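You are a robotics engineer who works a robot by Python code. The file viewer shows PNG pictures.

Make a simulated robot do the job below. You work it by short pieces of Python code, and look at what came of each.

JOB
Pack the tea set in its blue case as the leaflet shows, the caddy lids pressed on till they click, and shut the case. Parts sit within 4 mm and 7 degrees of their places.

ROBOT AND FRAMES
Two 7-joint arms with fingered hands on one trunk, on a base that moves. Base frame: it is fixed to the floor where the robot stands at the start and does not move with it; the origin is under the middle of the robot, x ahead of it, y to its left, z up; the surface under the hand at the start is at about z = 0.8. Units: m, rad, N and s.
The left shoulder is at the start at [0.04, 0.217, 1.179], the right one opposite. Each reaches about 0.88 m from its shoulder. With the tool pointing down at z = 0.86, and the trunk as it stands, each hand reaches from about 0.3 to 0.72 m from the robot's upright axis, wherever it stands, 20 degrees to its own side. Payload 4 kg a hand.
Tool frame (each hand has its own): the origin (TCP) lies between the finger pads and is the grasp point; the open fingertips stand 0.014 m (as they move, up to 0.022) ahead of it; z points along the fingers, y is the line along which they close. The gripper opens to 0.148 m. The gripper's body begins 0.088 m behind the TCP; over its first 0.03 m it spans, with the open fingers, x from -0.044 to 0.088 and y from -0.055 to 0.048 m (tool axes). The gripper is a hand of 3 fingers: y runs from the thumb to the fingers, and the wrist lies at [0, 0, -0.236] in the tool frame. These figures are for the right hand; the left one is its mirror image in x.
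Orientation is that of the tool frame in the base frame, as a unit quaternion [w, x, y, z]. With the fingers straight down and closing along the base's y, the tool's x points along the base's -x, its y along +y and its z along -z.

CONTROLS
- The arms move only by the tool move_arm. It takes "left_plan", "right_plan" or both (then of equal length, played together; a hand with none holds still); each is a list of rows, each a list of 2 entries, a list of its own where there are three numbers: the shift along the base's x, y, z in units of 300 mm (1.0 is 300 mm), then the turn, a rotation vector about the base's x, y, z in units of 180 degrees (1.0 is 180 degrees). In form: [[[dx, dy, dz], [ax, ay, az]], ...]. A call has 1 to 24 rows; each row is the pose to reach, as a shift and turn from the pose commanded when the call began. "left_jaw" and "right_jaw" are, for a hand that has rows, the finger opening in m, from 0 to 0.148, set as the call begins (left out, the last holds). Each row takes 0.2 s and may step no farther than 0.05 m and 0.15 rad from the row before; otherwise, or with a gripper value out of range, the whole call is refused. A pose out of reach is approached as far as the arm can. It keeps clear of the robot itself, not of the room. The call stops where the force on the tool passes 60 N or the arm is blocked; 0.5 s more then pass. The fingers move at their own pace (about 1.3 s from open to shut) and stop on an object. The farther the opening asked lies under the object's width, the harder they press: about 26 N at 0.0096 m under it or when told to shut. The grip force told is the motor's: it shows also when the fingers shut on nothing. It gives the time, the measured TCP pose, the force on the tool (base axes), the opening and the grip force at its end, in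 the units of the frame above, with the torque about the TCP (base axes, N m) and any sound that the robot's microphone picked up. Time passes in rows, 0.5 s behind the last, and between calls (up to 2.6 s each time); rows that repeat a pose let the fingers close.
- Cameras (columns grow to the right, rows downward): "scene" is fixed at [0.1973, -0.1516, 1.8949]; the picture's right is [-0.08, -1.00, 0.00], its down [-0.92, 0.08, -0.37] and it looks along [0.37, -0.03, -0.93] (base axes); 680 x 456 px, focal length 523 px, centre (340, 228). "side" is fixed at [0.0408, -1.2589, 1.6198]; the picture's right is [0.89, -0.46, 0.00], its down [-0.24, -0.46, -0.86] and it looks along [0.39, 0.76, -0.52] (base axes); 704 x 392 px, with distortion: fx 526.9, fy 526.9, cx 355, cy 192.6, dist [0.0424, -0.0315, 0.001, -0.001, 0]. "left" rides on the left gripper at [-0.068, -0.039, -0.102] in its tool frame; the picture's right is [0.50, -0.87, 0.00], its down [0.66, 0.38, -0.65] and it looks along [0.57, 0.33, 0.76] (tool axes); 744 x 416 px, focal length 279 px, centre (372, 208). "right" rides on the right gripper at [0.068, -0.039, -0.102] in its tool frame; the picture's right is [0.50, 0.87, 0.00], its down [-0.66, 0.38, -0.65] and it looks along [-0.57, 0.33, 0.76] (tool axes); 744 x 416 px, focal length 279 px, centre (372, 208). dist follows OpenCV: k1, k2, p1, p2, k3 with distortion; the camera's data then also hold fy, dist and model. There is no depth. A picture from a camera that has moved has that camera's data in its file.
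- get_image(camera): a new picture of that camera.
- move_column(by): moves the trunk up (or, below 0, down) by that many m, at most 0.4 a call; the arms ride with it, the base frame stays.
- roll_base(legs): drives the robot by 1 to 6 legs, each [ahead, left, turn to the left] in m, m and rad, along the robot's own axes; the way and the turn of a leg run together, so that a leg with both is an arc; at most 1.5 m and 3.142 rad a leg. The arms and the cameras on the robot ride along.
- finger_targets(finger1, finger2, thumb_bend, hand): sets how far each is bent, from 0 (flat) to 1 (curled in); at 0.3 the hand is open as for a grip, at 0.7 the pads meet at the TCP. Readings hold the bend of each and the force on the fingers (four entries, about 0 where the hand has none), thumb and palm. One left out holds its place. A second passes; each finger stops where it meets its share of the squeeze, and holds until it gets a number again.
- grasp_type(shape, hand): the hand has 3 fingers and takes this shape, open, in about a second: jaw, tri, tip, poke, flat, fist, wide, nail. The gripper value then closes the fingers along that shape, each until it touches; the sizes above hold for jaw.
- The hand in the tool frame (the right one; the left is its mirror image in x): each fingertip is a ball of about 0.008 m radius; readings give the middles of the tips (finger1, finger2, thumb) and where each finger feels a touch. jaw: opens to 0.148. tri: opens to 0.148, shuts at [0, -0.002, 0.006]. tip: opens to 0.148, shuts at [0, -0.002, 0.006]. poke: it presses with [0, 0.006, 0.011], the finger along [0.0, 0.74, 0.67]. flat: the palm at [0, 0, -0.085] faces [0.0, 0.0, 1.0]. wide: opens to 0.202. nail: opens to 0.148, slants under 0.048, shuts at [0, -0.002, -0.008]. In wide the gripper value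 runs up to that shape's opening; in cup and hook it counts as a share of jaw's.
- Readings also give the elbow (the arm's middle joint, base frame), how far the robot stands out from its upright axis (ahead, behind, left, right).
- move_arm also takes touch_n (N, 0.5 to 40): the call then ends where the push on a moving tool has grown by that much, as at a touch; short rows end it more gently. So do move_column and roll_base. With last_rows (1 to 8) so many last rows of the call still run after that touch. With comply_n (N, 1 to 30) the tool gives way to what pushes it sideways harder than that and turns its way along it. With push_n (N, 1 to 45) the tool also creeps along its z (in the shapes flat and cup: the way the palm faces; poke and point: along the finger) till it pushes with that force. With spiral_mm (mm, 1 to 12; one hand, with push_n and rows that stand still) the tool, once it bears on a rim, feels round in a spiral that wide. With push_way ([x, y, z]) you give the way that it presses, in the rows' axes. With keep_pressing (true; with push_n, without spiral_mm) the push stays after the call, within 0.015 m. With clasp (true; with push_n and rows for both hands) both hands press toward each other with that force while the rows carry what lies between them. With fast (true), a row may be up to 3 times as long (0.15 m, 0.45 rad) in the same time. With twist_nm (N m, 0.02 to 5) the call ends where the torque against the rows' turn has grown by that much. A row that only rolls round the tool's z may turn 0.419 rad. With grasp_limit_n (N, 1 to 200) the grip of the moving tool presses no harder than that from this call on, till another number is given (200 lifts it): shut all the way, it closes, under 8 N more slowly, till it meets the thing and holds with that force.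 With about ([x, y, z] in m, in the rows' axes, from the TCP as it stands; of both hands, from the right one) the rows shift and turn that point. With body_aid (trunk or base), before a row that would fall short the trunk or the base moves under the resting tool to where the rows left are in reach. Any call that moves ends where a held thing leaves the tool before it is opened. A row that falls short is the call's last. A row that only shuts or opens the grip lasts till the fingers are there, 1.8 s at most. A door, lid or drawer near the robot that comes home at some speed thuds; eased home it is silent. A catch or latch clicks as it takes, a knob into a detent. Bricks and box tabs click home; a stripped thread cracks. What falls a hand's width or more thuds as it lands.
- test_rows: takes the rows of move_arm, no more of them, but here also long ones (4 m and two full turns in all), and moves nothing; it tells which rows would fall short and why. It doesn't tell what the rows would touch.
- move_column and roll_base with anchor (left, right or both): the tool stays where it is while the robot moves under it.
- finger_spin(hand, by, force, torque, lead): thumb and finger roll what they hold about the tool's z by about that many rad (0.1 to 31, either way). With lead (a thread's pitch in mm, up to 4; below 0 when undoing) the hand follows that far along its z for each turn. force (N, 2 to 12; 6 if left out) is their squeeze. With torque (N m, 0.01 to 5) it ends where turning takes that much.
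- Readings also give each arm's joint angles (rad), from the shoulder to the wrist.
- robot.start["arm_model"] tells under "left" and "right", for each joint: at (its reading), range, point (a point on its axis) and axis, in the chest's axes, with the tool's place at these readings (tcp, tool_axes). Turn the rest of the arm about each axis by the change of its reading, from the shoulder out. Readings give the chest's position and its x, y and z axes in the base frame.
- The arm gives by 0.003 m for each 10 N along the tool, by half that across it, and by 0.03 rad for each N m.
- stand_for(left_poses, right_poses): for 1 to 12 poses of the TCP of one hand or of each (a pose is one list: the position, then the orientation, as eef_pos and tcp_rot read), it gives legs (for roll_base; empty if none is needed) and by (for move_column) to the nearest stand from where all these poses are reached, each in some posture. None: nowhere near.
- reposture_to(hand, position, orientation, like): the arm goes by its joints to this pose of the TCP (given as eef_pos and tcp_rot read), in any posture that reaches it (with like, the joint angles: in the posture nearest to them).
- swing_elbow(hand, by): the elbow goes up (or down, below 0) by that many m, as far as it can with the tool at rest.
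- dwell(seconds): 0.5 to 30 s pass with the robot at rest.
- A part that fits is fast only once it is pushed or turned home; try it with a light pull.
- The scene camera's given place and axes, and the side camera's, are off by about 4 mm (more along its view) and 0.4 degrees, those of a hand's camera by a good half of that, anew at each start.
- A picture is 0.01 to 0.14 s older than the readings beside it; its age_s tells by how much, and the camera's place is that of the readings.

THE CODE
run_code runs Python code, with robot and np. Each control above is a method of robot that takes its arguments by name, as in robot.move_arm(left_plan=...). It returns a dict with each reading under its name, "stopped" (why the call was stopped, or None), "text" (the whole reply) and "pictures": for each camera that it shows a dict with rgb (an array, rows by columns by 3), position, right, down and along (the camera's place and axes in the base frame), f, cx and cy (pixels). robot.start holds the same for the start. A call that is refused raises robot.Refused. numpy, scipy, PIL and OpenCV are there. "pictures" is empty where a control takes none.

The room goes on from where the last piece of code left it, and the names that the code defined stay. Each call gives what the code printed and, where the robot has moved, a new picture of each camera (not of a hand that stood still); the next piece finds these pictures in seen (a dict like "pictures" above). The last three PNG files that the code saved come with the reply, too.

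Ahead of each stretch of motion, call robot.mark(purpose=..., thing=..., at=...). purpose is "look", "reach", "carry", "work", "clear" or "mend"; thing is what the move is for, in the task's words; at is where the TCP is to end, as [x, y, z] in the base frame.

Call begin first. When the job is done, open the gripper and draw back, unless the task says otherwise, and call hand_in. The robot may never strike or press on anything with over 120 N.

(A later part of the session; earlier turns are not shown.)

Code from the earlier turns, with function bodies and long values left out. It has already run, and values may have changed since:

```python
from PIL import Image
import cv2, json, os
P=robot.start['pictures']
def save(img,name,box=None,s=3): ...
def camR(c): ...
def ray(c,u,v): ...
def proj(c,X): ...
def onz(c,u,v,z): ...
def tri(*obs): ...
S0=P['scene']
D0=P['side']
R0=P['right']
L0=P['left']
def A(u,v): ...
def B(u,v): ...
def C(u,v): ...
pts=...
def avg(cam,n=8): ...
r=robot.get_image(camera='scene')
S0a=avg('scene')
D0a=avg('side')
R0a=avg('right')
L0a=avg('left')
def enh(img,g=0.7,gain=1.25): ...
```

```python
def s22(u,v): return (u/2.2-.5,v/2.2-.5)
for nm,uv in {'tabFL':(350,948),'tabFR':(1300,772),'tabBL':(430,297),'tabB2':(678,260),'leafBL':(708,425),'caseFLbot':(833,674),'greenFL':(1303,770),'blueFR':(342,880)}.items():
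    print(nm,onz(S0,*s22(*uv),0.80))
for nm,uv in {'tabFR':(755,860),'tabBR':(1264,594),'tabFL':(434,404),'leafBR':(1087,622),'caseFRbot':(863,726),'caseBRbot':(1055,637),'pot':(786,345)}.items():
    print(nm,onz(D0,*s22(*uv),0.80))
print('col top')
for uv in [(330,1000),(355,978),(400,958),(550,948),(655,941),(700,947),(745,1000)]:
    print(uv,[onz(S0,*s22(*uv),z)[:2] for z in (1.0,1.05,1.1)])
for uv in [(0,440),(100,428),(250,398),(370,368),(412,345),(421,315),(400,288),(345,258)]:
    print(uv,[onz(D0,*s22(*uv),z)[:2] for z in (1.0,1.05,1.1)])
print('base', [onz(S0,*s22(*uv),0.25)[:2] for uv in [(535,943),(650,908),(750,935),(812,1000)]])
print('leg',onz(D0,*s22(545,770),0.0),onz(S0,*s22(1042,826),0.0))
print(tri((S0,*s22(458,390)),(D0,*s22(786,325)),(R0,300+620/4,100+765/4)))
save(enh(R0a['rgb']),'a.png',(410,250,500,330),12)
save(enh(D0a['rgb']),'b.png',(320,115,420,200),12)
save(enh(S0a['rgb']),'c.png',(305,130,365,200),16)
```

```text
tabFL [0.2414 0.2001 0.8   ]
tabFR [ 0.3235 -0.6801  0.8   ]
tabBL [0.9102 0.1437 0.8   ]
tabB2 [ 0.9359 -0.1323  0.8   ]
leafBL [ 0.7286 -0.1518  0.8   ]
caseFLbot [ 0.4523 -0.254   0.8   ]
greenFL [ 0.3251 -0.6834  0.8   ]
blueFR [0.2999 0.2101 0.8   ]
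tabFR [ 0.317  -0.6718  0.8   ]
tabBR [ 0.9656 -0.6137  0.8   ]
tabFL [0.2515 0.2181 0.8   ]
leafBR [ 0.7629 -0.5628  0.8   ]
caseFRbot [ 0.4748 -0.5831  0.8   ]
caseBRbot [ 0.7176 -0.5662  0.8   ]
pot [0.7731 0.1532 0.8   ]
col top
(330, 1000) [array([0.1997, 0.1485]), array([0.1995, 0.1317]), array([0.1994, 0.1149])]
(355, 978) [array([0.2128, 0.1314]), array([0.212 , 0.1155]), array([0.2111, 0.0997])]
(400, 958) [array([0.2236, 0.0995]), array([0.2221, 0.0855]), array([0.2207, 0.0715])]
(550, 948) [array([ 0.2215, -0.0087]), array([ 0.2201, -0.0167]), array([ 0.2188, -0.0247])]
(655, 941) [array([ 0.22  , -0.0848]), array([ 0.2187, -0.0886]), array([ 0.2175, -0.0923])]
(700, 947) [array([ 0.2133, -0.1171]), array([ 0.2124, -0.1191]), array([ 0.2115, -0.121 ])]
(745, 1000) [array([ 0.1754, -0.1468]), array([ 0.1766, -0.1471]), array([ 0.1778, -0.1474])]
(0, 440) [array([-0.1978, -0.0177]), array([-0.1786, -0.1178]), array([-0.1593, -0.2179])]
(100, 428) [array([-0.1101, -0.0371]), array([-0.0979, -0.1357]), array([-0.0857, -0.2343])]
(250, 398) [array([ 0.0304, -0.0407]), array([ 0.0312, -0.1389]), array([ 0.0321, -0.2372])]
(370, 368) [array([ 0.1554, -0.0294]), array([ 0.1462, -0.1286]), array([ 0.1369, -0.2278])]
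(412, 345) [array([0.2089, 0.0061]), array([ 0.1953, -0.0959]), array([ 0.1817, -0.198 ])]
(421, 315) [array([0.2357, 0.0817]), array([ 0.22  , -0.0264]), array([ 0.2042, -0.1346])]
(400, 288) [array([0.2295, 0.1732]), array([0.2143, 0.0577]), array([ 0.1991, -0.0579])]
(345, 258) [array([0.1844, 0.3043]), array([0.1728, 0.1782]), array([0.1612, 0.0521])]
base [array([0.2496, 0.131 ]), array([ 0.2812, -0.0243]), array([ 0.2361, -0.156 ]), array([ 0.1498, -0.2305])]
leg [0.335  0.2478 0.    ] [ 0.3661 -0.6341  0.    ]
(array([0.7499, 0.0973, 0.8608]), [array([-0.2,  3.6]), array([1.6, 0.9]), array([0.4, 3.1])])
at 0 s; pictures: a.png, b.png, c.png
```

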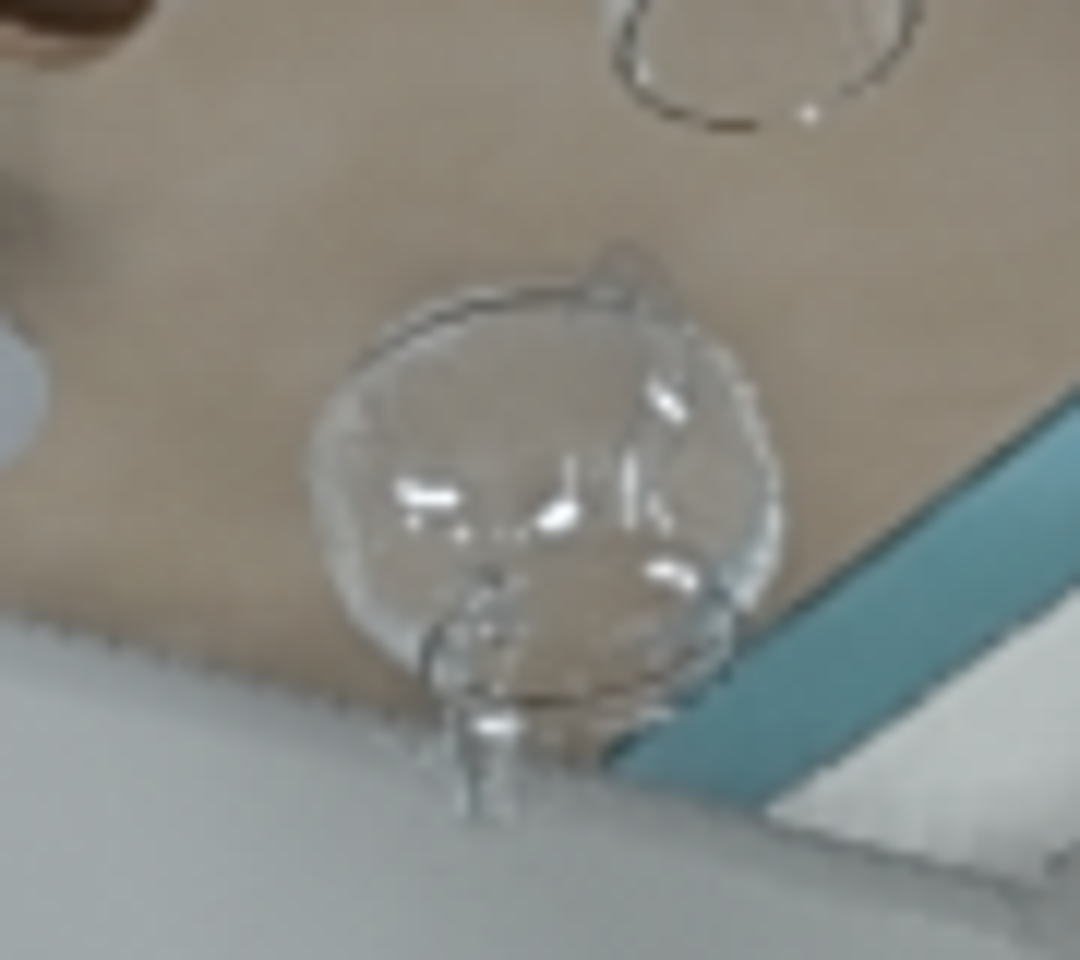

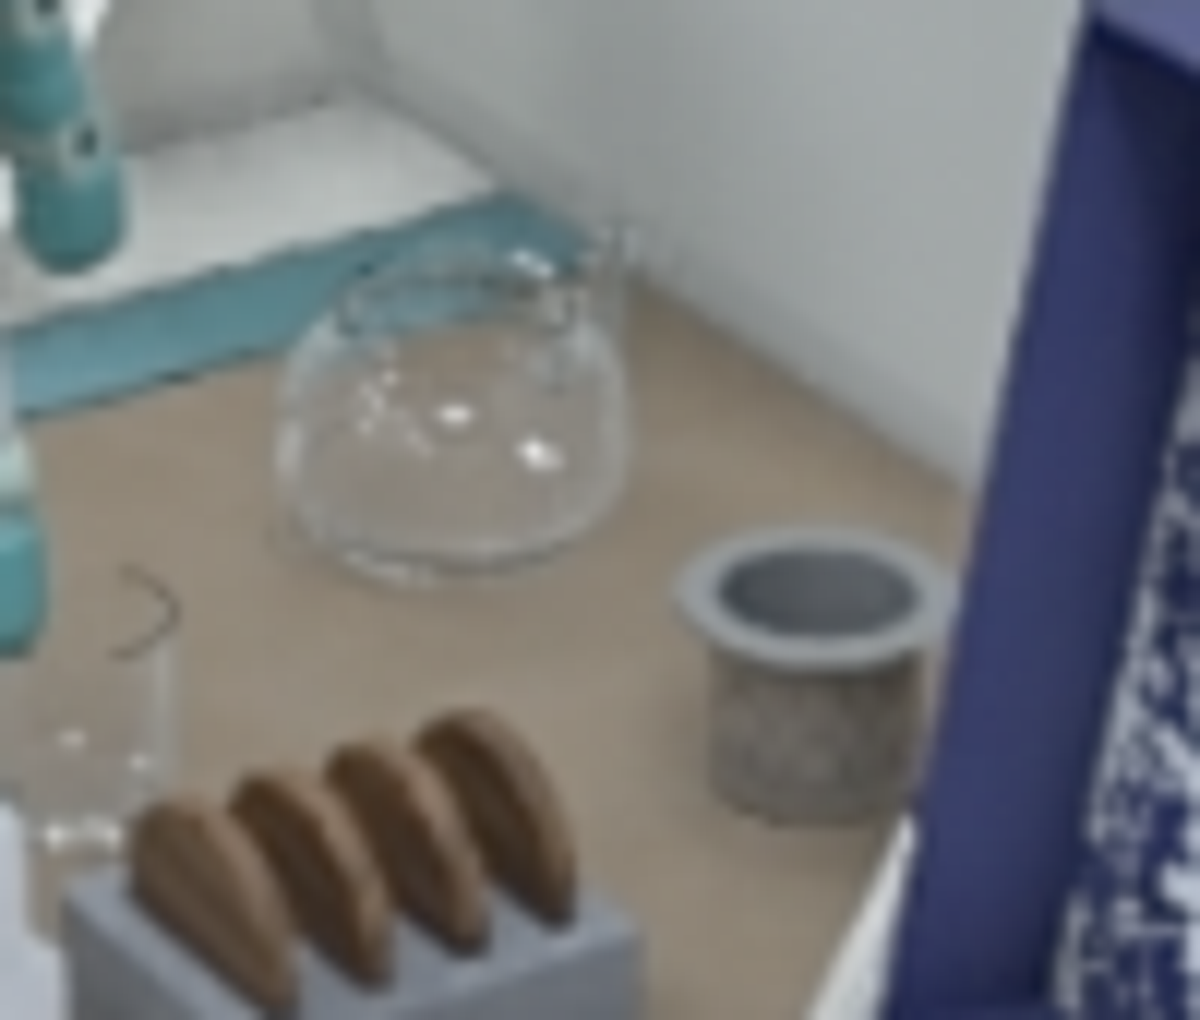

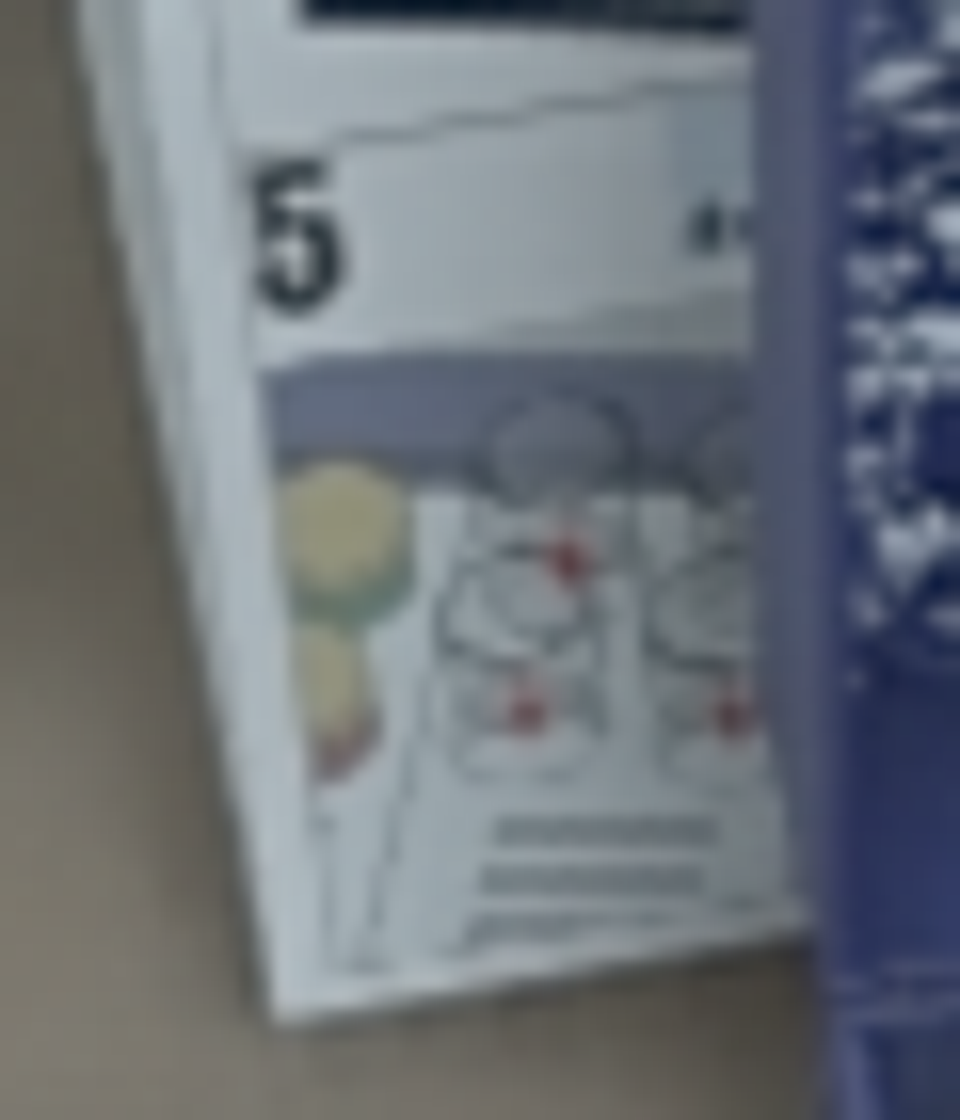

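```python
from PIL import ImageDraw
def zoom(c,box,s,name,pts=None,lines=None,g=0.7,gain=1.2,grid=10):
    im=Image.fromarray(enh(c['rgb'],g,gain).astype(np.uint8)).crop(box); im=im.resize((int(im.width*s),int(im.height*s)),Image.BICUBIC)
    d=ImageDraw.Draw(im)
    T=lambda p:((p[0]+.5-box[0])*s,(p[1]+.5-box[1])*s)
    if grid:
        for u in range((box[0]//grid+1)*grid,box[2],grid): x=T((u,0))[0]; d.line([x,0,x,8],fill=(255,255,0)); d.text((x+2,8),str(u),fill=(255,255,0))
        for v in range((box[1]//grid+1)*grid,box[3],grid): y=T((0,v))[1]; d.line([0,y,8,y],fill=(255,255,0)); d.text((10,y-5),str(v),fill=(255,255,0))
    for p in (pts if pts is not None else []):
        x,y=T(p); d.ellipse([x-2,y-2,x+2,y+2],fill=(255,0,0))
    for L in (lines or []):
        d.line([T(p) for p in L],fill=(255,60,60),width=1)
    im.save(name)
from scipy.spatial.transform import Rotation as Rot, Slerp
def q2R(q): return Rot.from_quat([q[1],q[2],q[3],q[0]])
def R2q(R): x,y,z,w=R.as_quat(); return [float(w),float(x),float(y),float(z)]
st=robot.start
def tipsW(st,h): return np.array(st[h+'_eef_pos'])+q2R(st[h+'_tcp_rot']).apply(st[h+'_fingertips'])
zoom(D0a,(240,0,350,180),7,'a.png',pts=np.vstack([proj(D0,tipsW(st,'right')),proj(D0,tipsW(st,'left')),proj(D0,[np.array(st['right_eef_pos'])+[0,0,z] for z in (0,.085,.136,.236)])]))
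zoom(S0a,(140,100,280,290),6,'b.png',pts=proj(S0,tipsW(st,'left')))
zoom(S0a,(405,170,545,350),6,'c.png',pts=proj(S0,tipsW(st,'right')))
```

```text
at 0 s; pictures: a.png, b.png, c.png
```

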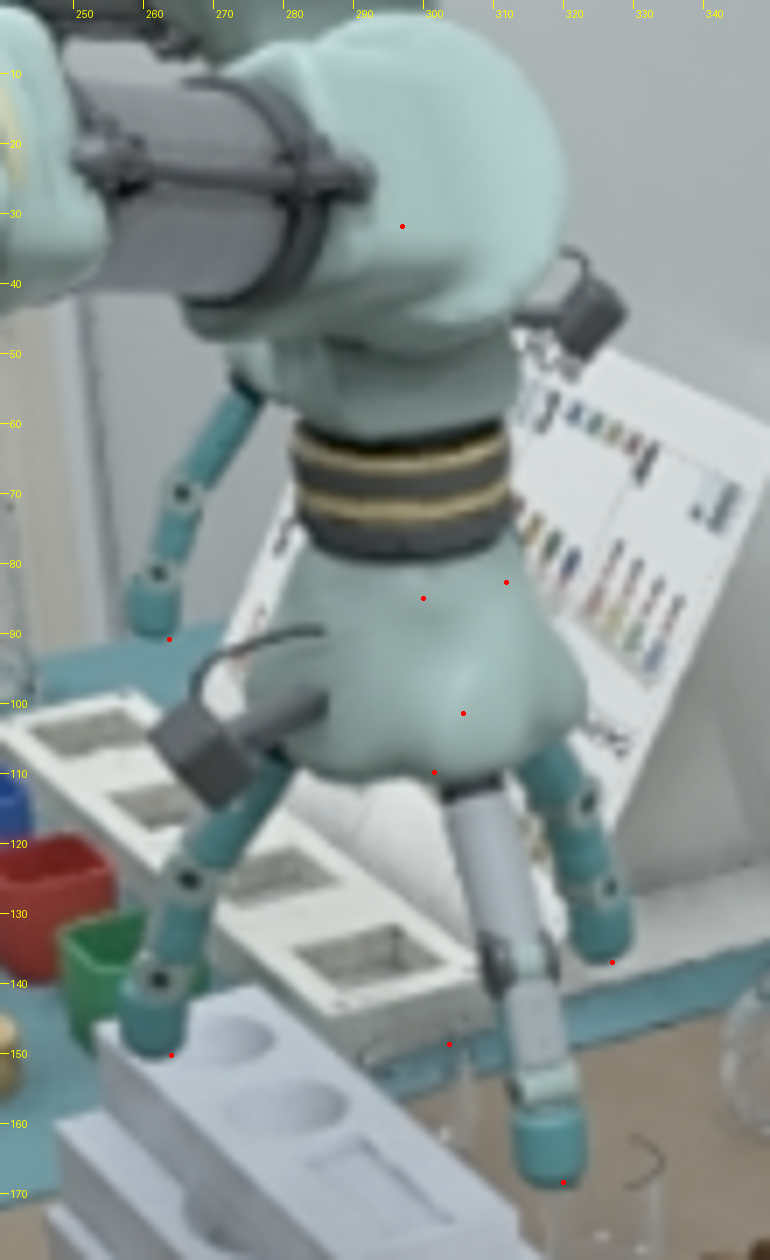

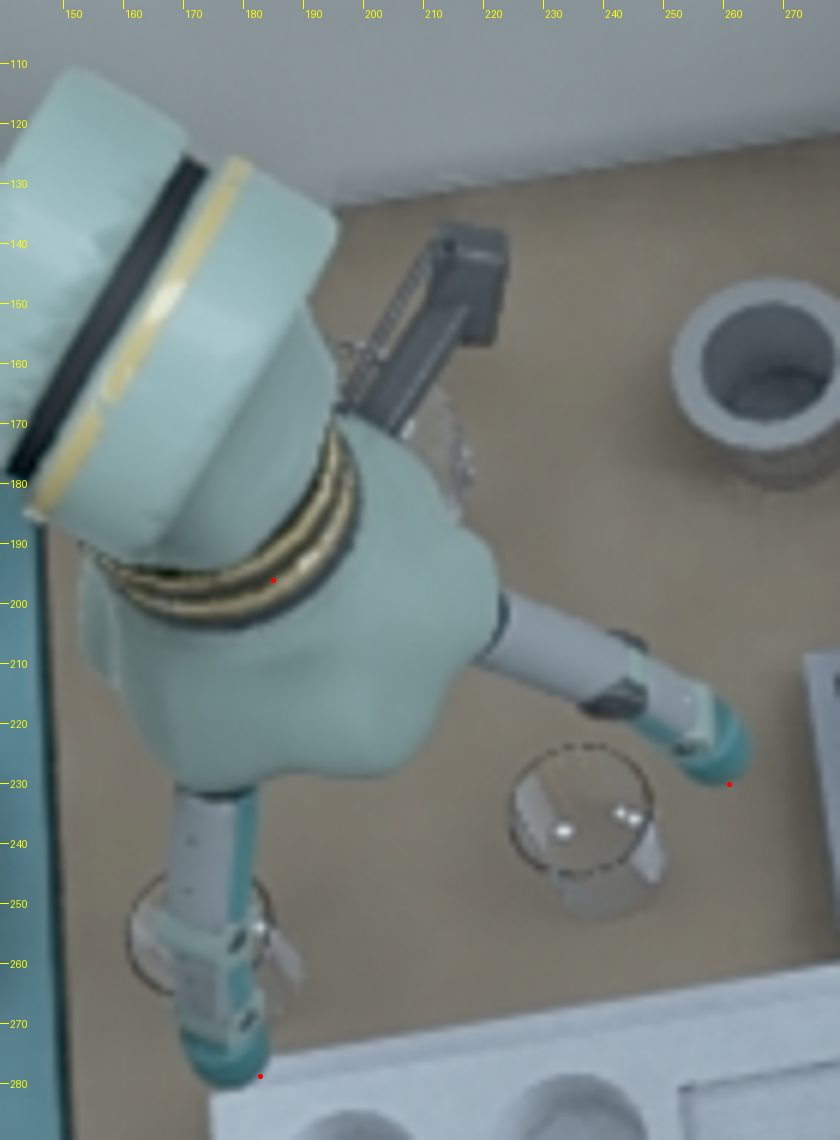

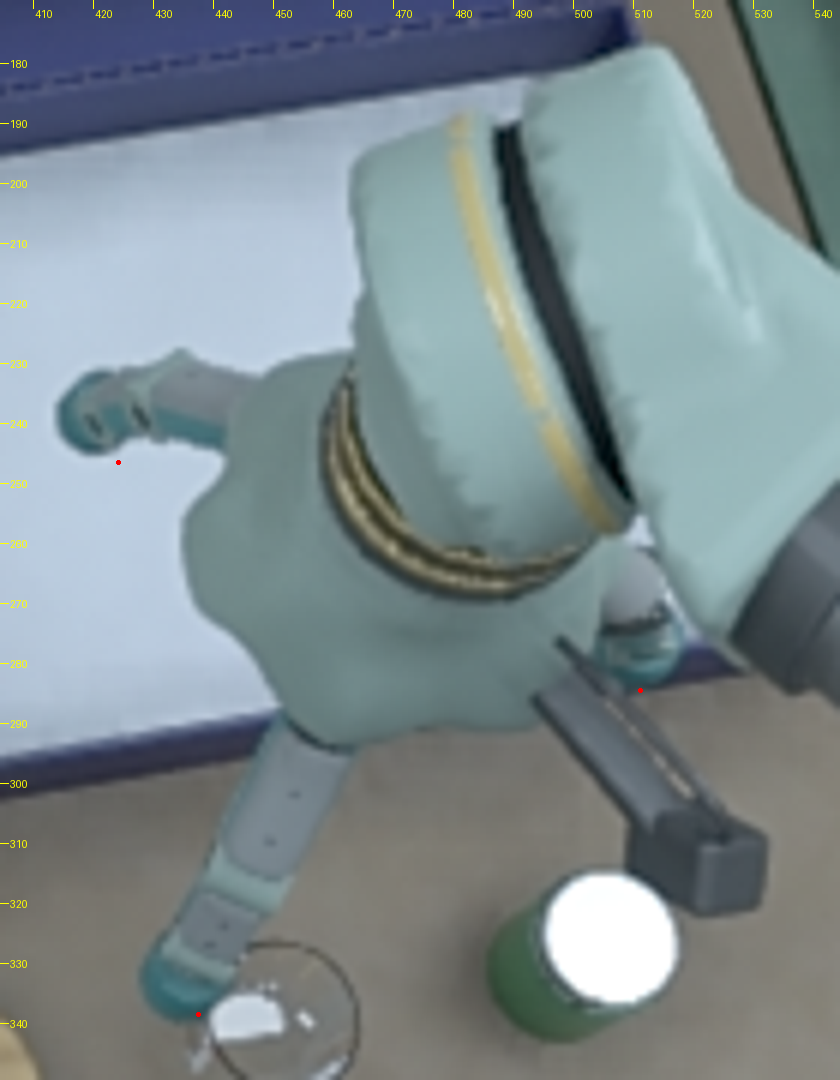

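```python
from scipy.optimize import least_squares
CAL={k:np.zeros(6) for k in ('scene','side','right','left')}
for c,k in ((S0,'scene'),(D0,'side'),(R0,'right'),(L0,'left'),(S0a,'scene'),(D0a,'side'),(R0a,'right'),(L0a,'left')): c['name']=k
def cal(c,CALx=None):
    d=(CALx or CAL)[c['name']]; R=camR(c); R2=R@Rot.from_rotvec(d[3:]).as_matrix()
    o=dict(c); o['position']=np.array(c['position'])+R@d[:3]; o['right'],o['down'],o['along']=R2.T; return o
def Rz(u,v): return (R0,300+u/4-.5,100+v/4-.5)
def Lz(u,v): return (L0,220+u/3.5-.5,v/3.5-.5)
def Z(c,box,s): return lambda u,v:(c,box[0]+u/s-.5,box[1]+v/s-.5)
Sb=Z(S0,(0,0),2.2); Db=Z(D0,(0,0),2.2); Lb=Z(L0,(0,0),2.0); Rb=Z(R0,(0,0),1)
OB={k:list(v) for k,v in pts.items() if k not in('insTopBR',)}
OB['caseFLtop'].append(Rz(441,80)); OB['hingeL'].append(Rz(181,517))
OB['insTopFR']+=[Rz(794,358),Lz(1088,243)]; OB['insTopFL']+=[Lz(439,634)]; OB['insBotFR']+=[Rz(752,136)]
OB['insTopBR']=[B(631,551),Rz(665,496)]
OB['insTopBL']=[B(139,649),Lz(299,485)]
OB['slot1']=[B(453,645),Lz(721,278),Rz(876,526)];OB['slot2']=[B(624,617),Lz(1007,86),Rz(720,462)]
OB['slot3']=[B(631,675),Lz(1041,189),Rz(769,410)];OB['slot4']=[B(460,703),Lz(766,361),Rz(932,478)]
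OB['red'].append(Rz(545,279));OB['inf'].append(Rz(398,733));OB['gold1'].append(Lz(873,455));OB['cup1'].append(Lz(645,661))
OB['knob']+=[Lb(1312,98),Rb(437,38)]; OB['gold2'].append(Rb(491.5,73))
OB['cup2']=[B(134,545),Lz(127,240)]; OB['cup3']=[B(388,460),Rz(696,610)]
OB['tabFL']=[Sb(350,948),Lz(535,778),Db(434,404),Rb(692,135)]; OB['blueFR']=[Sb(342,880),Lz(466,717),Db(455,398)]
OB['leafBL']=[Sb(708,425),Rz(285,535)]
OB['floorBL']=[Db(862,478),Rz(187,446)]
OB['lidTRfront'].append(Rb(2,323))
OB['green']=[Z(S0,(405,170),6)(611,938),C(436,646)]
OB['caseBRtop']=[Db(1059,603),A(1100,755)]
Z1=Z(D0,(240,0),7);Z2=Z(S0,(140,100),6);Z3=Z(S0,(405,170),6)
tR=tipsW(st,'right');tL=tipsW(st,'left')
KN=[(tR[0],Z1(153,1028)),(tR[2],Z1(549,1153)),(tR[1],Z1(602,933)),(tL[1],Z1(153,612)),(tL[2],Z2(710,745)),(tL[1],Z2(226,1048)),(tR[0],Z3(181,980)),(tR[1],Z3(97,413))]
print(tL,tR)
TAB=['tabFL','insBotFR']
def BA(OB,KN,TAB,verbose=True):
    names=list(OB); X0=np.array([tri(*[(cal(c),u,v) for c,u,v in OB[n]])[0] for n in names]); ks=list(CAL)
    def res(p):
        Cx={k:p[6*i:6*i+6] for i,k in enumerate(ks)}; X=p[24:].reshape(-1,3); r=[]; cache={}
        def cc(c):
            if id(c) not in cache: cache[id(c)]=cal(c,Cx)
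            return cache[id(c)]
        for n,x in zip(names,X):
            for c,u,v in OB[n]: r+=list((proj(cc(c),x)[0]-[u,v])/0.5)
        for x,(c,u,v) in KN: r+=list((proj(cc(c),x)[0]-[u,v])/1.0)
        for k in ks:
            s=1 if k in('scene','side') else .55
            r+=list(Cx[k]/(s*np.array([.004,.004,.006,.007,.007,.007])))
        return np.array(r)
    p=least_squares(res,np.r_[np.concatenate([CAL[k] for k in ks]),X0.ravel()],loss='soft_l1',x_scale=1e-3).x
    for i,k in enumerate(ks): CAL[k]=p[6*i:6*i+6].copy()
    X=dict(zip(names,p[24:].reshape(-1,3)))
    if verbose:
        print({k:np.r_[v[:3]*1000,np.degrees(v[3:])].round(2) for k,v in CAL.items()})
        for n in names: print(n,X[n],[np.round(proj(cal(c),X[n])[0]-[u,v],1).tolist() for c,u,v in OB[n]])
        print([np.round(proj(cal(c),x)[0]-[u,v],1).tolist() for x,(c,u,v) in KN])
    return X
X=BA(OB,KN,TAB)
zoom(R0a,(0,0,744,416),2,'a.png',pts=proj(cal(R0),tR),grid=50)
```

```text
[[ 0.5885  0.0731  1.1132]
 [ 0.4464  0.0723  1.1131]
 [ 0.5179 -0.0506  1.1132]] [[ 0.3204 -0.304   1.13  ]
 [ 0.4627 -0.3047  1.13  ]
 [ 0.3917 -0.4274  1.1296]]
{'scene': array([ 1.75,  5.6 ,  6.  , -0.27,  0.3 ,  0.24]), 'side': array([ 1.02,  2.19,  3.15, -0.28,  0.13, -0.16]), 'right': array([-0.42, -2.87,  0.48,  0.05,  0.2 , -0.19]), 'left': array([-0.81, -0.95, -2.07, -0.04,  0.01,  0.26])}
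leafTL [ 0.8598 -0.1461  1.0639] [[-0.0, 0.1], [0.1, -0.1]]
leafTR [ 0.9017 -0.5613  1.0649] [[-0.0, 0.1], [0.1, -0.1]]
lidTLback [ 0.7792 -0.2279  1.0874] [[0.1, -0.4], [-0.5, 0.3]]
lidTLfront [ 0.7269 -0.2323  1.097 ] [[0.0, -0.1], [-0.1, 0.1]]
lidTRback [ 0.8046 -0.5709  1.0898] [[-0.0, 0.2], [0.2, -0.2]]
lidTRfront [ 0.7563 -0.5766  1.0957] [[0.2, -0.3], [-0.2, 0.0], [0.1, -0.0]]
hingeL [ 0.6859 -0.2355  0.8512] [[0.1, 0.0], [-0.3, 0.7], [-0.0, 0.5]]
hingeR [ 0.7105 -0.5804  0.8566] [[0.0, -0.3], [-0.3, 0.2]]
caseFLtop [ 0.4398 -0.2538  0.848 ] [[-0.1, -0.2], [-0.0, -0.1], [-0.0, -0.2]]
insTopFR [ 0.4397 -0.1084  0.9171] [[0.1, -0.9], [0.1, -0.4], [0.1, -0.6], [-0.1, 0.1]]
insTopFL [0.4202 0.1285 0.9179] [[0.7, 0.4], [-0.1, -0.6], [-0.3, -0.1]]
insBotFR [ 0.4089 -0.11    0.8006] [[0.0, 0.2], [0.0, 0.0], [-0.0, 0.1]]
red [ 0.4818 -0.1757  0.863 ] [[-0.0, 0.0], [0.1, -0.1], [0.0, -0.1]]
gold1 [ 0.3428 -0.0446  0.8087] [[0.0, 0.4], [0.5, -0.2], [-0.0, -0.0]]
gold2 [ 0.3363 -0.1814  0.8104] [[-0.2, 0.3], [0.0, -0.4], [-0.3, -0.1]]
knob [ 0.3406 -0.279   0.8251] [[-0.2, 0.2], [0.1, 0.4], [0.2, -0.0], [0.1, 0.1]]
inf [ 0.7809 -0.0447  0.8522] [[-0.1, 0.2], [0.3, -0.7], [-0.1, -0.2]]
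cup1 [0.3226 0.0827 0.8532] [[-0.1, -0.2], [-0.4, -0.0], [0.1, -0.1]]
insTopBR [ 0.5157 -0.101   0.9183] [[-0.1, 3.9], [-0.4, 0.3]]
insTopBL [0.4946 0.1349 0.9183] [[0.3, 0.1], [-0.2, 0.1]]
slot1 [ 0.4843 -0.0137  0.9176] [[-0.2, -0.1], [0.1, -0.2], [0.5, -0.2]]
slot2 [ 0.4907 -0.0964  0.9187] [[-0.1, -0.1], [-0.0, 0.2], [-0.5, 0.0]]
slot3 [ 0.4617 -0.0989  0.919 ] [[0.4, -0.2], [-0.1, 0.1], [0.0, -0.0]]
slot4 [ 0.455  -0.0163  0.9178] [[-0.2, 0.1], [0.1, -0.3], [0.3, 0.0]]
cup2 [0.5763 0.1636 0.8411] [[-0.4, -0.1], [0.2, -0.1]]
cup3 [0.6067 0.0263 0.8557] [[0.0, -0.1], [0.1, -0.0]]
tabFL [0.2364 0.1925 0.7984] [[0.2, -1.0], [-0.2, 0.4], [-5.0, 1.6], [0.0, 0.1]]
blueFR [0.2932 0.2047 0.7919] [[-0.1, 0.2], [0.1, 0.1], [3.6, 0.1]]
leafBL [ 0.7149 -0.1597  0.8009] [[0.1, -0.1], [0.1, -0.1]]
floorBL [ 0.6818 -0.2381  0.8034] [[-0.2, 0.3], [-0.1, 0.3]]
green [ 0.3653 -0.4992  0.864 ] [[0.0, -0.1], [-0.1, 0.0]]
caseBRtop [ 0.7082 -0.5812  0.8519] [[0.2, -0.1], [-0.0, 0.2]]
[[0.8, -0.1], [0.3, 0.3], [-0.1, 0.4], [0.7, -0.0], [-1.3, 0.9], [0.7, -0.2], [-0.0, -0.4], [0.2, 2.0]]
at 0 s; pictures: a.png
```

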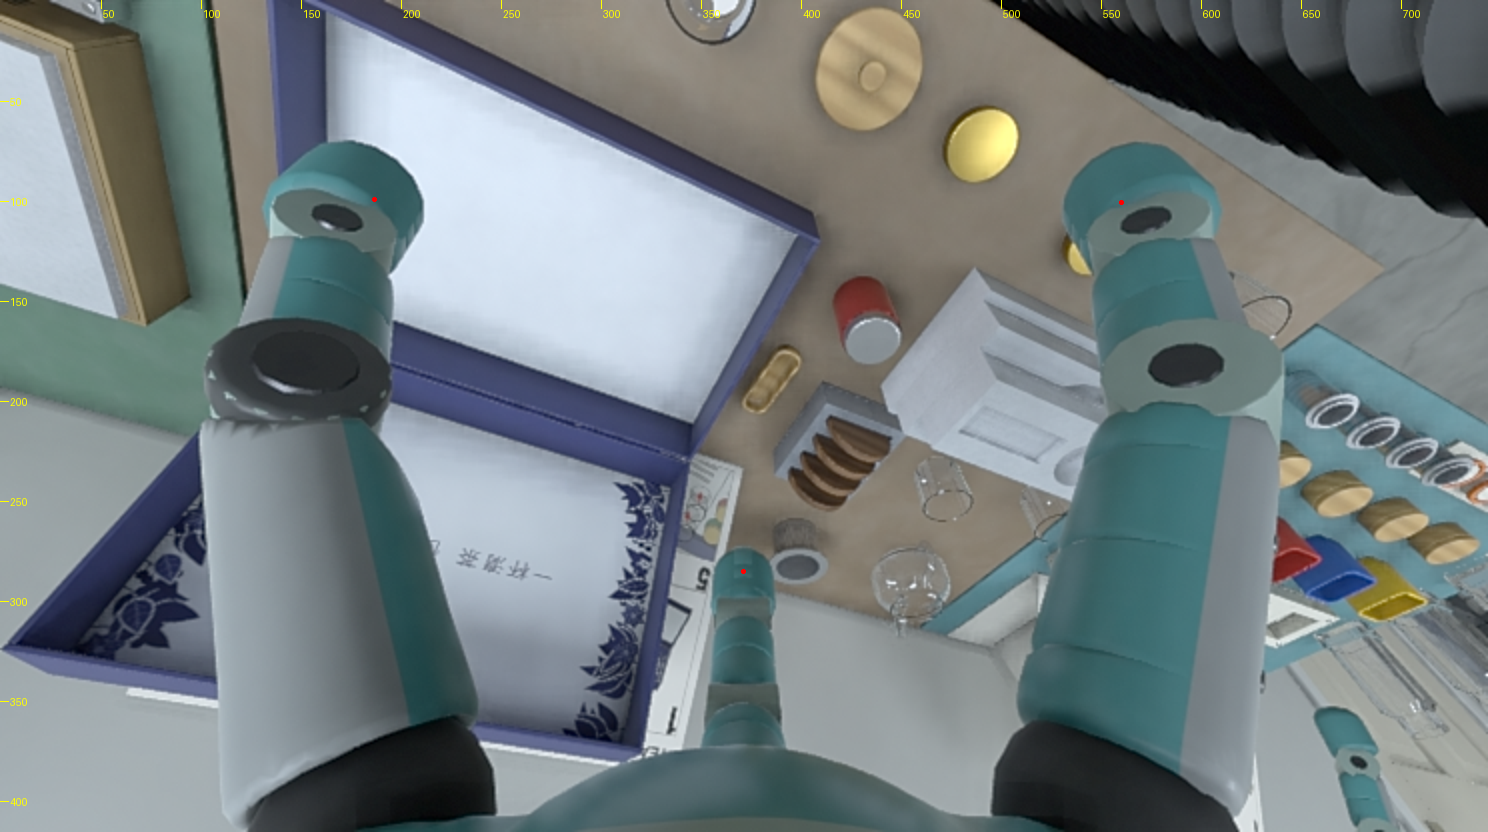

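```python
AM=robot.start['arm_model']
def fk(h,q,full=False):
    m=AM[h]; R=np.eye(3); t=np.zeros(3); P_=[];A_=[]
    for i in range(7):
        a=np.array(m['axis'][i]); a=a/np.linalg.norm(a); p=np.array(m['point'][i])
        P_.append(R@p+t); A_.append(R@a)
        K=np.array([[0,-a[2],a[1]],[a[2],0,-a[0]],[-a[1],a[0],0]]); th=q[i]-m['at'][i]
        Ri=np.eye(3)+np.sin(th)*K+(1-np.cos(th))*K@K
        t=t+R@(p-Ri@p); R=R@Ri
    pos=R@np.array(m['tcp'])+t; Rt=R@np.array(m['tool_axes']).T
    return (pos,Rt,np.array(P_),np.array(A_)) if full else (pos,Rt)
def ik(h,pos,Rt,q0,iters=60,up=0.0):
    lo,hi=np.array(AM[h]['range']).T; q=np.array(q0,float)
    for it in range(iters):
        p,R,P_,A_=fk(h,q,True)
        e=np.r_[pos-p,0.3*Rot.from_matrix(Rt@R.T).as_rotvec()]
        J=np.vstack([np.cross(A_,p-P_).T,0.3*A_.T])
        w=np.clip(np.minimum(q-lo,hi-q)/0.3,0.02,1)
        Jw=J*w; Ji=w[:,None]*(Jw.T@np.linalg.inv(Jw@Jw.T+1e-4*np.eye(6)))
        g=np.maximum(0,0.4-(q-lo))-np.maximum(0,0.4-(hi-q))
        g[:3]+=up*np.cross(A_[:3],P_[3]-P_[:3])[:,2]
        dq=Ji@e+(np.eye(7)-np.linalg.pinv(J)@J)@g*0.3*(it<iters-8)
        dq*=min(1,0.3/ (np.abs(dq).max()+1e-9)); q=np.clip(q+dq,lo,hi)
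    p,R,P_,A_=fk(h,q,True)
    return q,np.linalg.norm(pos-p),np.linalg.norm(Rot.from_matrix(Rt@R.T).as_rotvec()),P_[3]
RD=Rot.from_quat([0,1,0,0])
def down(yaw_deg): return Rot.from_euler('z',yaw_deg,degrees=True)*RD
def chest(bx,by,th,dz):
    Rz_=Rot.from_euler('z',th,degrees=True); return np.array([bx,by,1.179+dz])+Rz_.apply([0.0088,-0.0013,0]),Rz_
T={'stack':(0.46,0.0,0.91),'caddyslot':(0.565,-0.29,0.84),'potslot':(0.585,-0.515,0.86),'pot':(0.745,0.09,0.85),'inf':(0.781,-0.045,0.85),'knob':(0.34,-0.279,0.82),
'gold1':(0.343,-0.045,0.81),'gold2':(0.336,-0.181,0.81),'green':(0.365,-0.5,0.85),'cup1':(0.3226,0.083,0.84),'cup2':(0.585,0.15,0.84),'farcup':(0.66,-0.43,0.85),'coaster':(0.66,-0.1,0.86),'lidtop':(0.76,-0.41,1.09)}
q0=np.array(AM['right']['at'])
for (bx,by,th,dz) in [(-0.005,-0.05,45,0),(0.005,-0.05,55,0),(0.005,-0.05,55,-0.1),(0.025,-0.1,70,0)]:
    c,Rc=chest(bx,by,th,dz); print('stand',bx,by,th,dz,'shoulder',c+Rc.apply([.035,-.215,0]))
    for n,p in T.items():
        q,e,er,el=ik('right',Rc.inv().apply(np.array(p)-c),(Rc.inv()*down(0)).as_matrix(),q0,up=0.3)
        print('  ',n,q.round(2),round(e*1000,1),round(er,3),(c+Rc.apply(el)).round(2))
```

```text
stand -0.005 -0.05 45 0 shoulder [ 0.1789 -0.172   1.179 ]
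   stack [-1.15  2.06  0.92  2.25 -1.98  1.46  3.  ] 11.4 0.039 [ 0.53 -0.26  1.24]
   caddyslot [ 0.1   1.93 -0.94  1.95 -1.67  0.81  2.28] 0.0 0.0 [ 0.43 -0.42  1.29]
   potslot [ 0.71  1.98 -1.65  1.37 -1.2   0.98  1.23] 0.0 0.0 [ 0.37 -0.47  1.27]
   pot [-1.15  2.57  0.26  1.16 -0.85  0.91  2.1 ] 53.2 0.129 [ 0.52 -0.1   1.28]
   inf [-1.15  2.54 -0.12  1.06 -0.38  0.88  1.63] 35.0 0.109 [ 0.53 -0.12  1.28]
   knob [ 1.33  2.09 -2.19  2.51 -2.51  1.2   2.6 ] 31.9 0.04 [ 0.3  -0.52  1.2 ]
   gold1 [-1.15  1.79  0.61  2.48 -2.19  1.23  3.  ] 78.0 0.211 [ 0.5  -0.35  1.2 ]
   gold2 [-0.74  1.18  0.16  2.51 -2.72  1.8   2.62] 48.4 0.085 [ 0.37 -0.46  1.06]
   green [ 0.68  2.32 -2.07  2.06 -1.37  0.35  1.62] 0.0 0.0 [ 0.27 -0.48  1.35]
   cup1 [-1.15  2.57  0.58  2.06 -1.36  0.8   3.  ] 67.8 0.311 [ 0.52 -0.09  1.29]
   cup2 [-1.15  2.57  0.53  1.58 -1.34  0.86  2.79] 37.7 0.083 [ 0.52 -0.09  1.29]
   farcup [ 0.38  1.81 -1.18  1.28 -1.34  1.09  1.41] 0.0 0.0 [ 0.43 -0.44  1.24]
   coaster [-0.91  2.22  0.09  1.61 -1.23  0.83  2.26] 0.0 0.0 [ 0.52 -0.24  1.3 ]
   lidtop [-0.72  2.01 -0.04  0.32 -1.4   2.04  0.62] 0.0 0.0 [ 0.5  -0.32  1.28]
stand 0.005 -0.05 55 0 shoulder [ 0.2073 -0.1382  1.179 ]
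   stack [-1.15  1.75  0.97  2.41 -2.14  1.65  3.  ] 10.6 0.033 [ 0.55 -0.27  1.2 ]
   caddyslot [ 0.46  2.06 -1.48  2.01 -1.61  0.63  2.27] 0.0 0.0 [ 0.45 -0.38  1.31]
   potslot [ 1.01  2.17 -1.99  1.36 -1.18  0.98  1.13] 0.0 0.0 [ 0.37 -0.45  1.27]
   pot [-1.15  2.49  0.01  1.15 -0.59  0.89  1.95] 15.8 0.038 [ 0.55 -0.04  1.27]
   inf [-1.15  2.22  0.04  1.05 -0.77  1.01  1.74] 0.0 0.0 [ 0.57 -0.13  1.25]
   knob [ 1.21  2.34 -2.31  2.51 -2.56  0.95  2.65] 32.8 0.034 [ 0.3  -0.49  1.25]
   gold1 [ 0.21  1.1  -0.73  2.51 -2.86  2.11  2.98] 41.9 0.086 [ 0.5  -0.27  1.01]
   gold2 [ 1.74  2.08 -2.56  2.51 -2.66  1.42  2.76] 65.3 0.088 [ 0.38 -0.45  1.13]
   green [ 0.79  2.45 -2.37  1.99 -0.95  0.27  1.16] 0.0 0.0 [ 0.29 -0.45  1.35]
   cup1 [-0.96  2.57  0.13  2.24 -1.01  0.31  3.  ] 64.7 0.336 [ 0.52 -0.03  1.33]
   cup2 [-1.11  2.52  0.3   1.64 -1.22  0.74  2.83] 0.0 0.0 [ 0.54 -0.02  1.29]
   farcup [ 0.79  1.98 -1.76  1.32 -1.17  0.97  1.32] 0.0 0.0 [ 0.44 -0.41  1.26]
   coaster [-0.45  1.93 -0.25  1.76 -1.56  0.97  2.39] 0.0 0.0 [ 0.53 -0.27  1.28]
   lidtop [ 0.15  1.96 -0.78  0.6  -1.49  1.93  0.75] 0.0 0.0 [ 0.49 -0.33  1.3 ]
stand 0.005 -0.05 55 -0.1 shoulder [ 0.2073 -0.1382  1.079 ]
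   stack [-0.62  1.84  0.76  2.42 -1.9   1.79  2.98] 0.0 0.0 [ 0.54 -0.27  1.16]
   caddyslot [ 0.59  2.27 -1.35  2.06 -1.49  0.94  2.02] 0.0 0.0 [ 0.39 -0.4   1.26]
   potslot [ 0.86  2.31 -1.73  1.4  -1.24  1.22  1.05] 0.0 0.0 [ 0.35 -0.45  1.22]
   pot [-1.04  2.36  0.33  1.08 -1.13  1.3   2.02] 0.0 0.0 [ 0.55 -0.08  1.19]
   inf [-0.85  2.18  0.06  1.1  -1.08  1.27  1.78] 0.0 0.0 [ 0.55 -0.16  1.2 ]
   knob [ 0.45  2.48 -1.86  2.51 -1.85  0.32  2.44] 60.0 0.06 [ 0.34 -0.38  1.32]
   gold1 [-1.15  1.65  0.96  2.51 -2.06  1.67  3.  ] 76.0 0.152 [ 0.54 -0.3   1.09]
   gold2 [ 1.3   2.18 -1.73  2.51 -2.05  1.46  2.49] 94.2 0.166 [ 0.36 -0.47  1.12]
   green [ 1.8   2.57 -1.41  1.89 -2.86  2.75  0.54] 105.7 0.151 [ 0.23 -0.5   1.02]
   cup1 [-0.61  2.57  0.19  2.38 -1.01  0.59  3.  ] 55.2 0.268 [ 0.48 -0.09  1.32]
   cup2 [-0.92  2.4   0.44  1.7  -1.37  1.1   2.75] 0.0 0.0 [ 0.54 -0.08  1.23]
   farcup [ 0.7   2.13 -1.51  1.37 -1.26  1.22  1.26] 0.0 0.0 [ 0.41 -0.41  1.21]
   coaster [-0.18  2.1  -0.4   1.79 -1.39  1.11  2.23] 0.0 0.0 [ 0.5  -0.28  1.25]
   lidtop [-0.28  2.   -0.57  0.1  -1.58  2.4   0.24] 10.4 0.034 [ 0.52 -0.28  1.21]
stand 0.025 -0.1 70 0 shoulder [ 0.2432 -0.1328  1.179 ]
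   stack [-0.16  1.24  0.24  2.51 -2.6   2.4   2.75] 8.0 0.02 [ 0.57 -0.24  1.06]
   caddyslot [ 0.61  2.22 -1.9   2.13 -1.67  0.4   2.48] 0.0 0.0 [ 0.49 -0.35  1.34]
   potslot [ 1.01  2.41 -2.29  1.47 -0.91  0.78  1.05] 0.0 0.0 [ 0.41 -0.44  1.3 ]
   pot [-1.01  2.15  0.03  1.26 -0.98  0.93  2.21] 0.0 0.0 [ 0.59 -0.06  1.26]
   inf [-0.08  1.61 -0.33  1.29 -1.81  1.41  2.07] 0.0 0.0 [ 0.6  -0.23  1.18]
   knob [ 1.19  2.57 -2.57  2.51 -2.72  0.77  2.83] 46.6 0.043 [ 0.35 -0.47  1.27]
   gold1 [-0.24  1.06 -0.25  2.51 -2.86  2.13  3.  ] 56.6 0.137 [ 0.53 -0.25  0.99]
   gold2 [ 1.78  2.54 -2.57  2.51 -2.75  1.51  2.57] 84.3 0.114 [ 0.35 -0.47  1.1 ]
   green [ 0.84  2.57 -2.57  2.05 -0.95  0.23  1.23] 42.8 0.06 [ 0.36 -0.43  1.36]
   cup1 [-1.15  1.77  0.77  2.32 -1.88  1.29  3.  ] 106.5 0.388 [ 0.61 -0.17  1.2 ]
   cup2 [-1.15  2.03  0.6   1.77 -1.78  1.14  3.  ] 2.5 0.013 [ 0.6  -0.08  1.23]
   farcup [ 1.01  2.26 -2.1   1.47 -1.12  0.85  1.37] 0.0 0.0 [ 0.46 -0.41  1.28]
   coaster [ 0.23  1.98 -1.05  1.91 -1.57  0.83  2.55] 0.0 0.0 [ 0.56 -0.26  1.3 ]
   lidtop [ 0.73  2.24 -1.42  0.92 -1.4   1.77  0.93] 0.0 0.0 [ 0.49 -0.36  1.33]
at 0 s; pictures: none, as the robot has not moved
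```

```python
qB=np.array([1.97,0.6,-1.5,1.4,-1.5,1.6,0.])
print(fk('right',qB)[0], fk('right',qB,True)[2][3])
best=None
for q in [np.array([1.97,0.3,s3*1.6,1.4,s5*1.9,s6*2.0,0.]) for s3 in(-1,1) for s5 in (-1,1) for s6 in(-1,1)]:
    p,R,P_,_=fk('right',q,True); print(q,p.round(2),R[:,2].round(2),P_[3].round(2))
```

```text
[ 0.5546 -0.0857  0.0388] [ 0.327  -0.3963  0.1285]
[ 1.97  0.3  -1.6   1.4  -1.9  -2.    0.  ] [0.29 0.02 0.24] [-0.92  0.34  0.2 ] [ 0.36 -0.29  0.14]
[ 1.97  0.3  -1.6   1.4  -1.9   2.    0.  ] [ 0.52 -0.04 -0.04] [ 0.07  0.07 -1.  ] [ 0.36 -0.29  0.14]
[ 1.97  0.3  -1.6   1.4   1.9  -2.    0.  ] [ 0.65 -0.11  0.01] [ 0.6  -0.23 -0.76] [ 0.36 -0.29  0.14]
[ 1.97  0.3  -1.6   1.4   1.9   2.    0.  ] [ 0.61 -0.16  0.38] [ 0.45 -0.42  0.79] [ 0.36 -0.29  0.14]
[ 1.97  0.3   1.6   1.4  -1.9  -2.    0.  ] [ 0.22 -0.59 -0.07] [-0.53  0.18 -0.83] [ 0.35 -0.35  0.13]
[ 1.97  0.3   1.6   1.4  -1.9   2.    0.  ] [ 0.19 -0.61  0.3 ] [-0.67  0.08  0.74] [ 0.35 -0.35  0.13]
[ 1.97  0.3   1.6   1.4   1.9  -2.    0.  ] [ 0.33 -0.63  0.36] [-0.07 -0.01  1.  ] [ 0.35 -0.35  0.13]
[1.97 0.3  1.6  1.4  1.9  2.   0.  ] [ 0.58 -0.64  0.09] [ 0.99 -0.03 -0.17] [ 0.35 -0.35  0.13]
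at 0 s; pictures: none, as the robot has not moved
```

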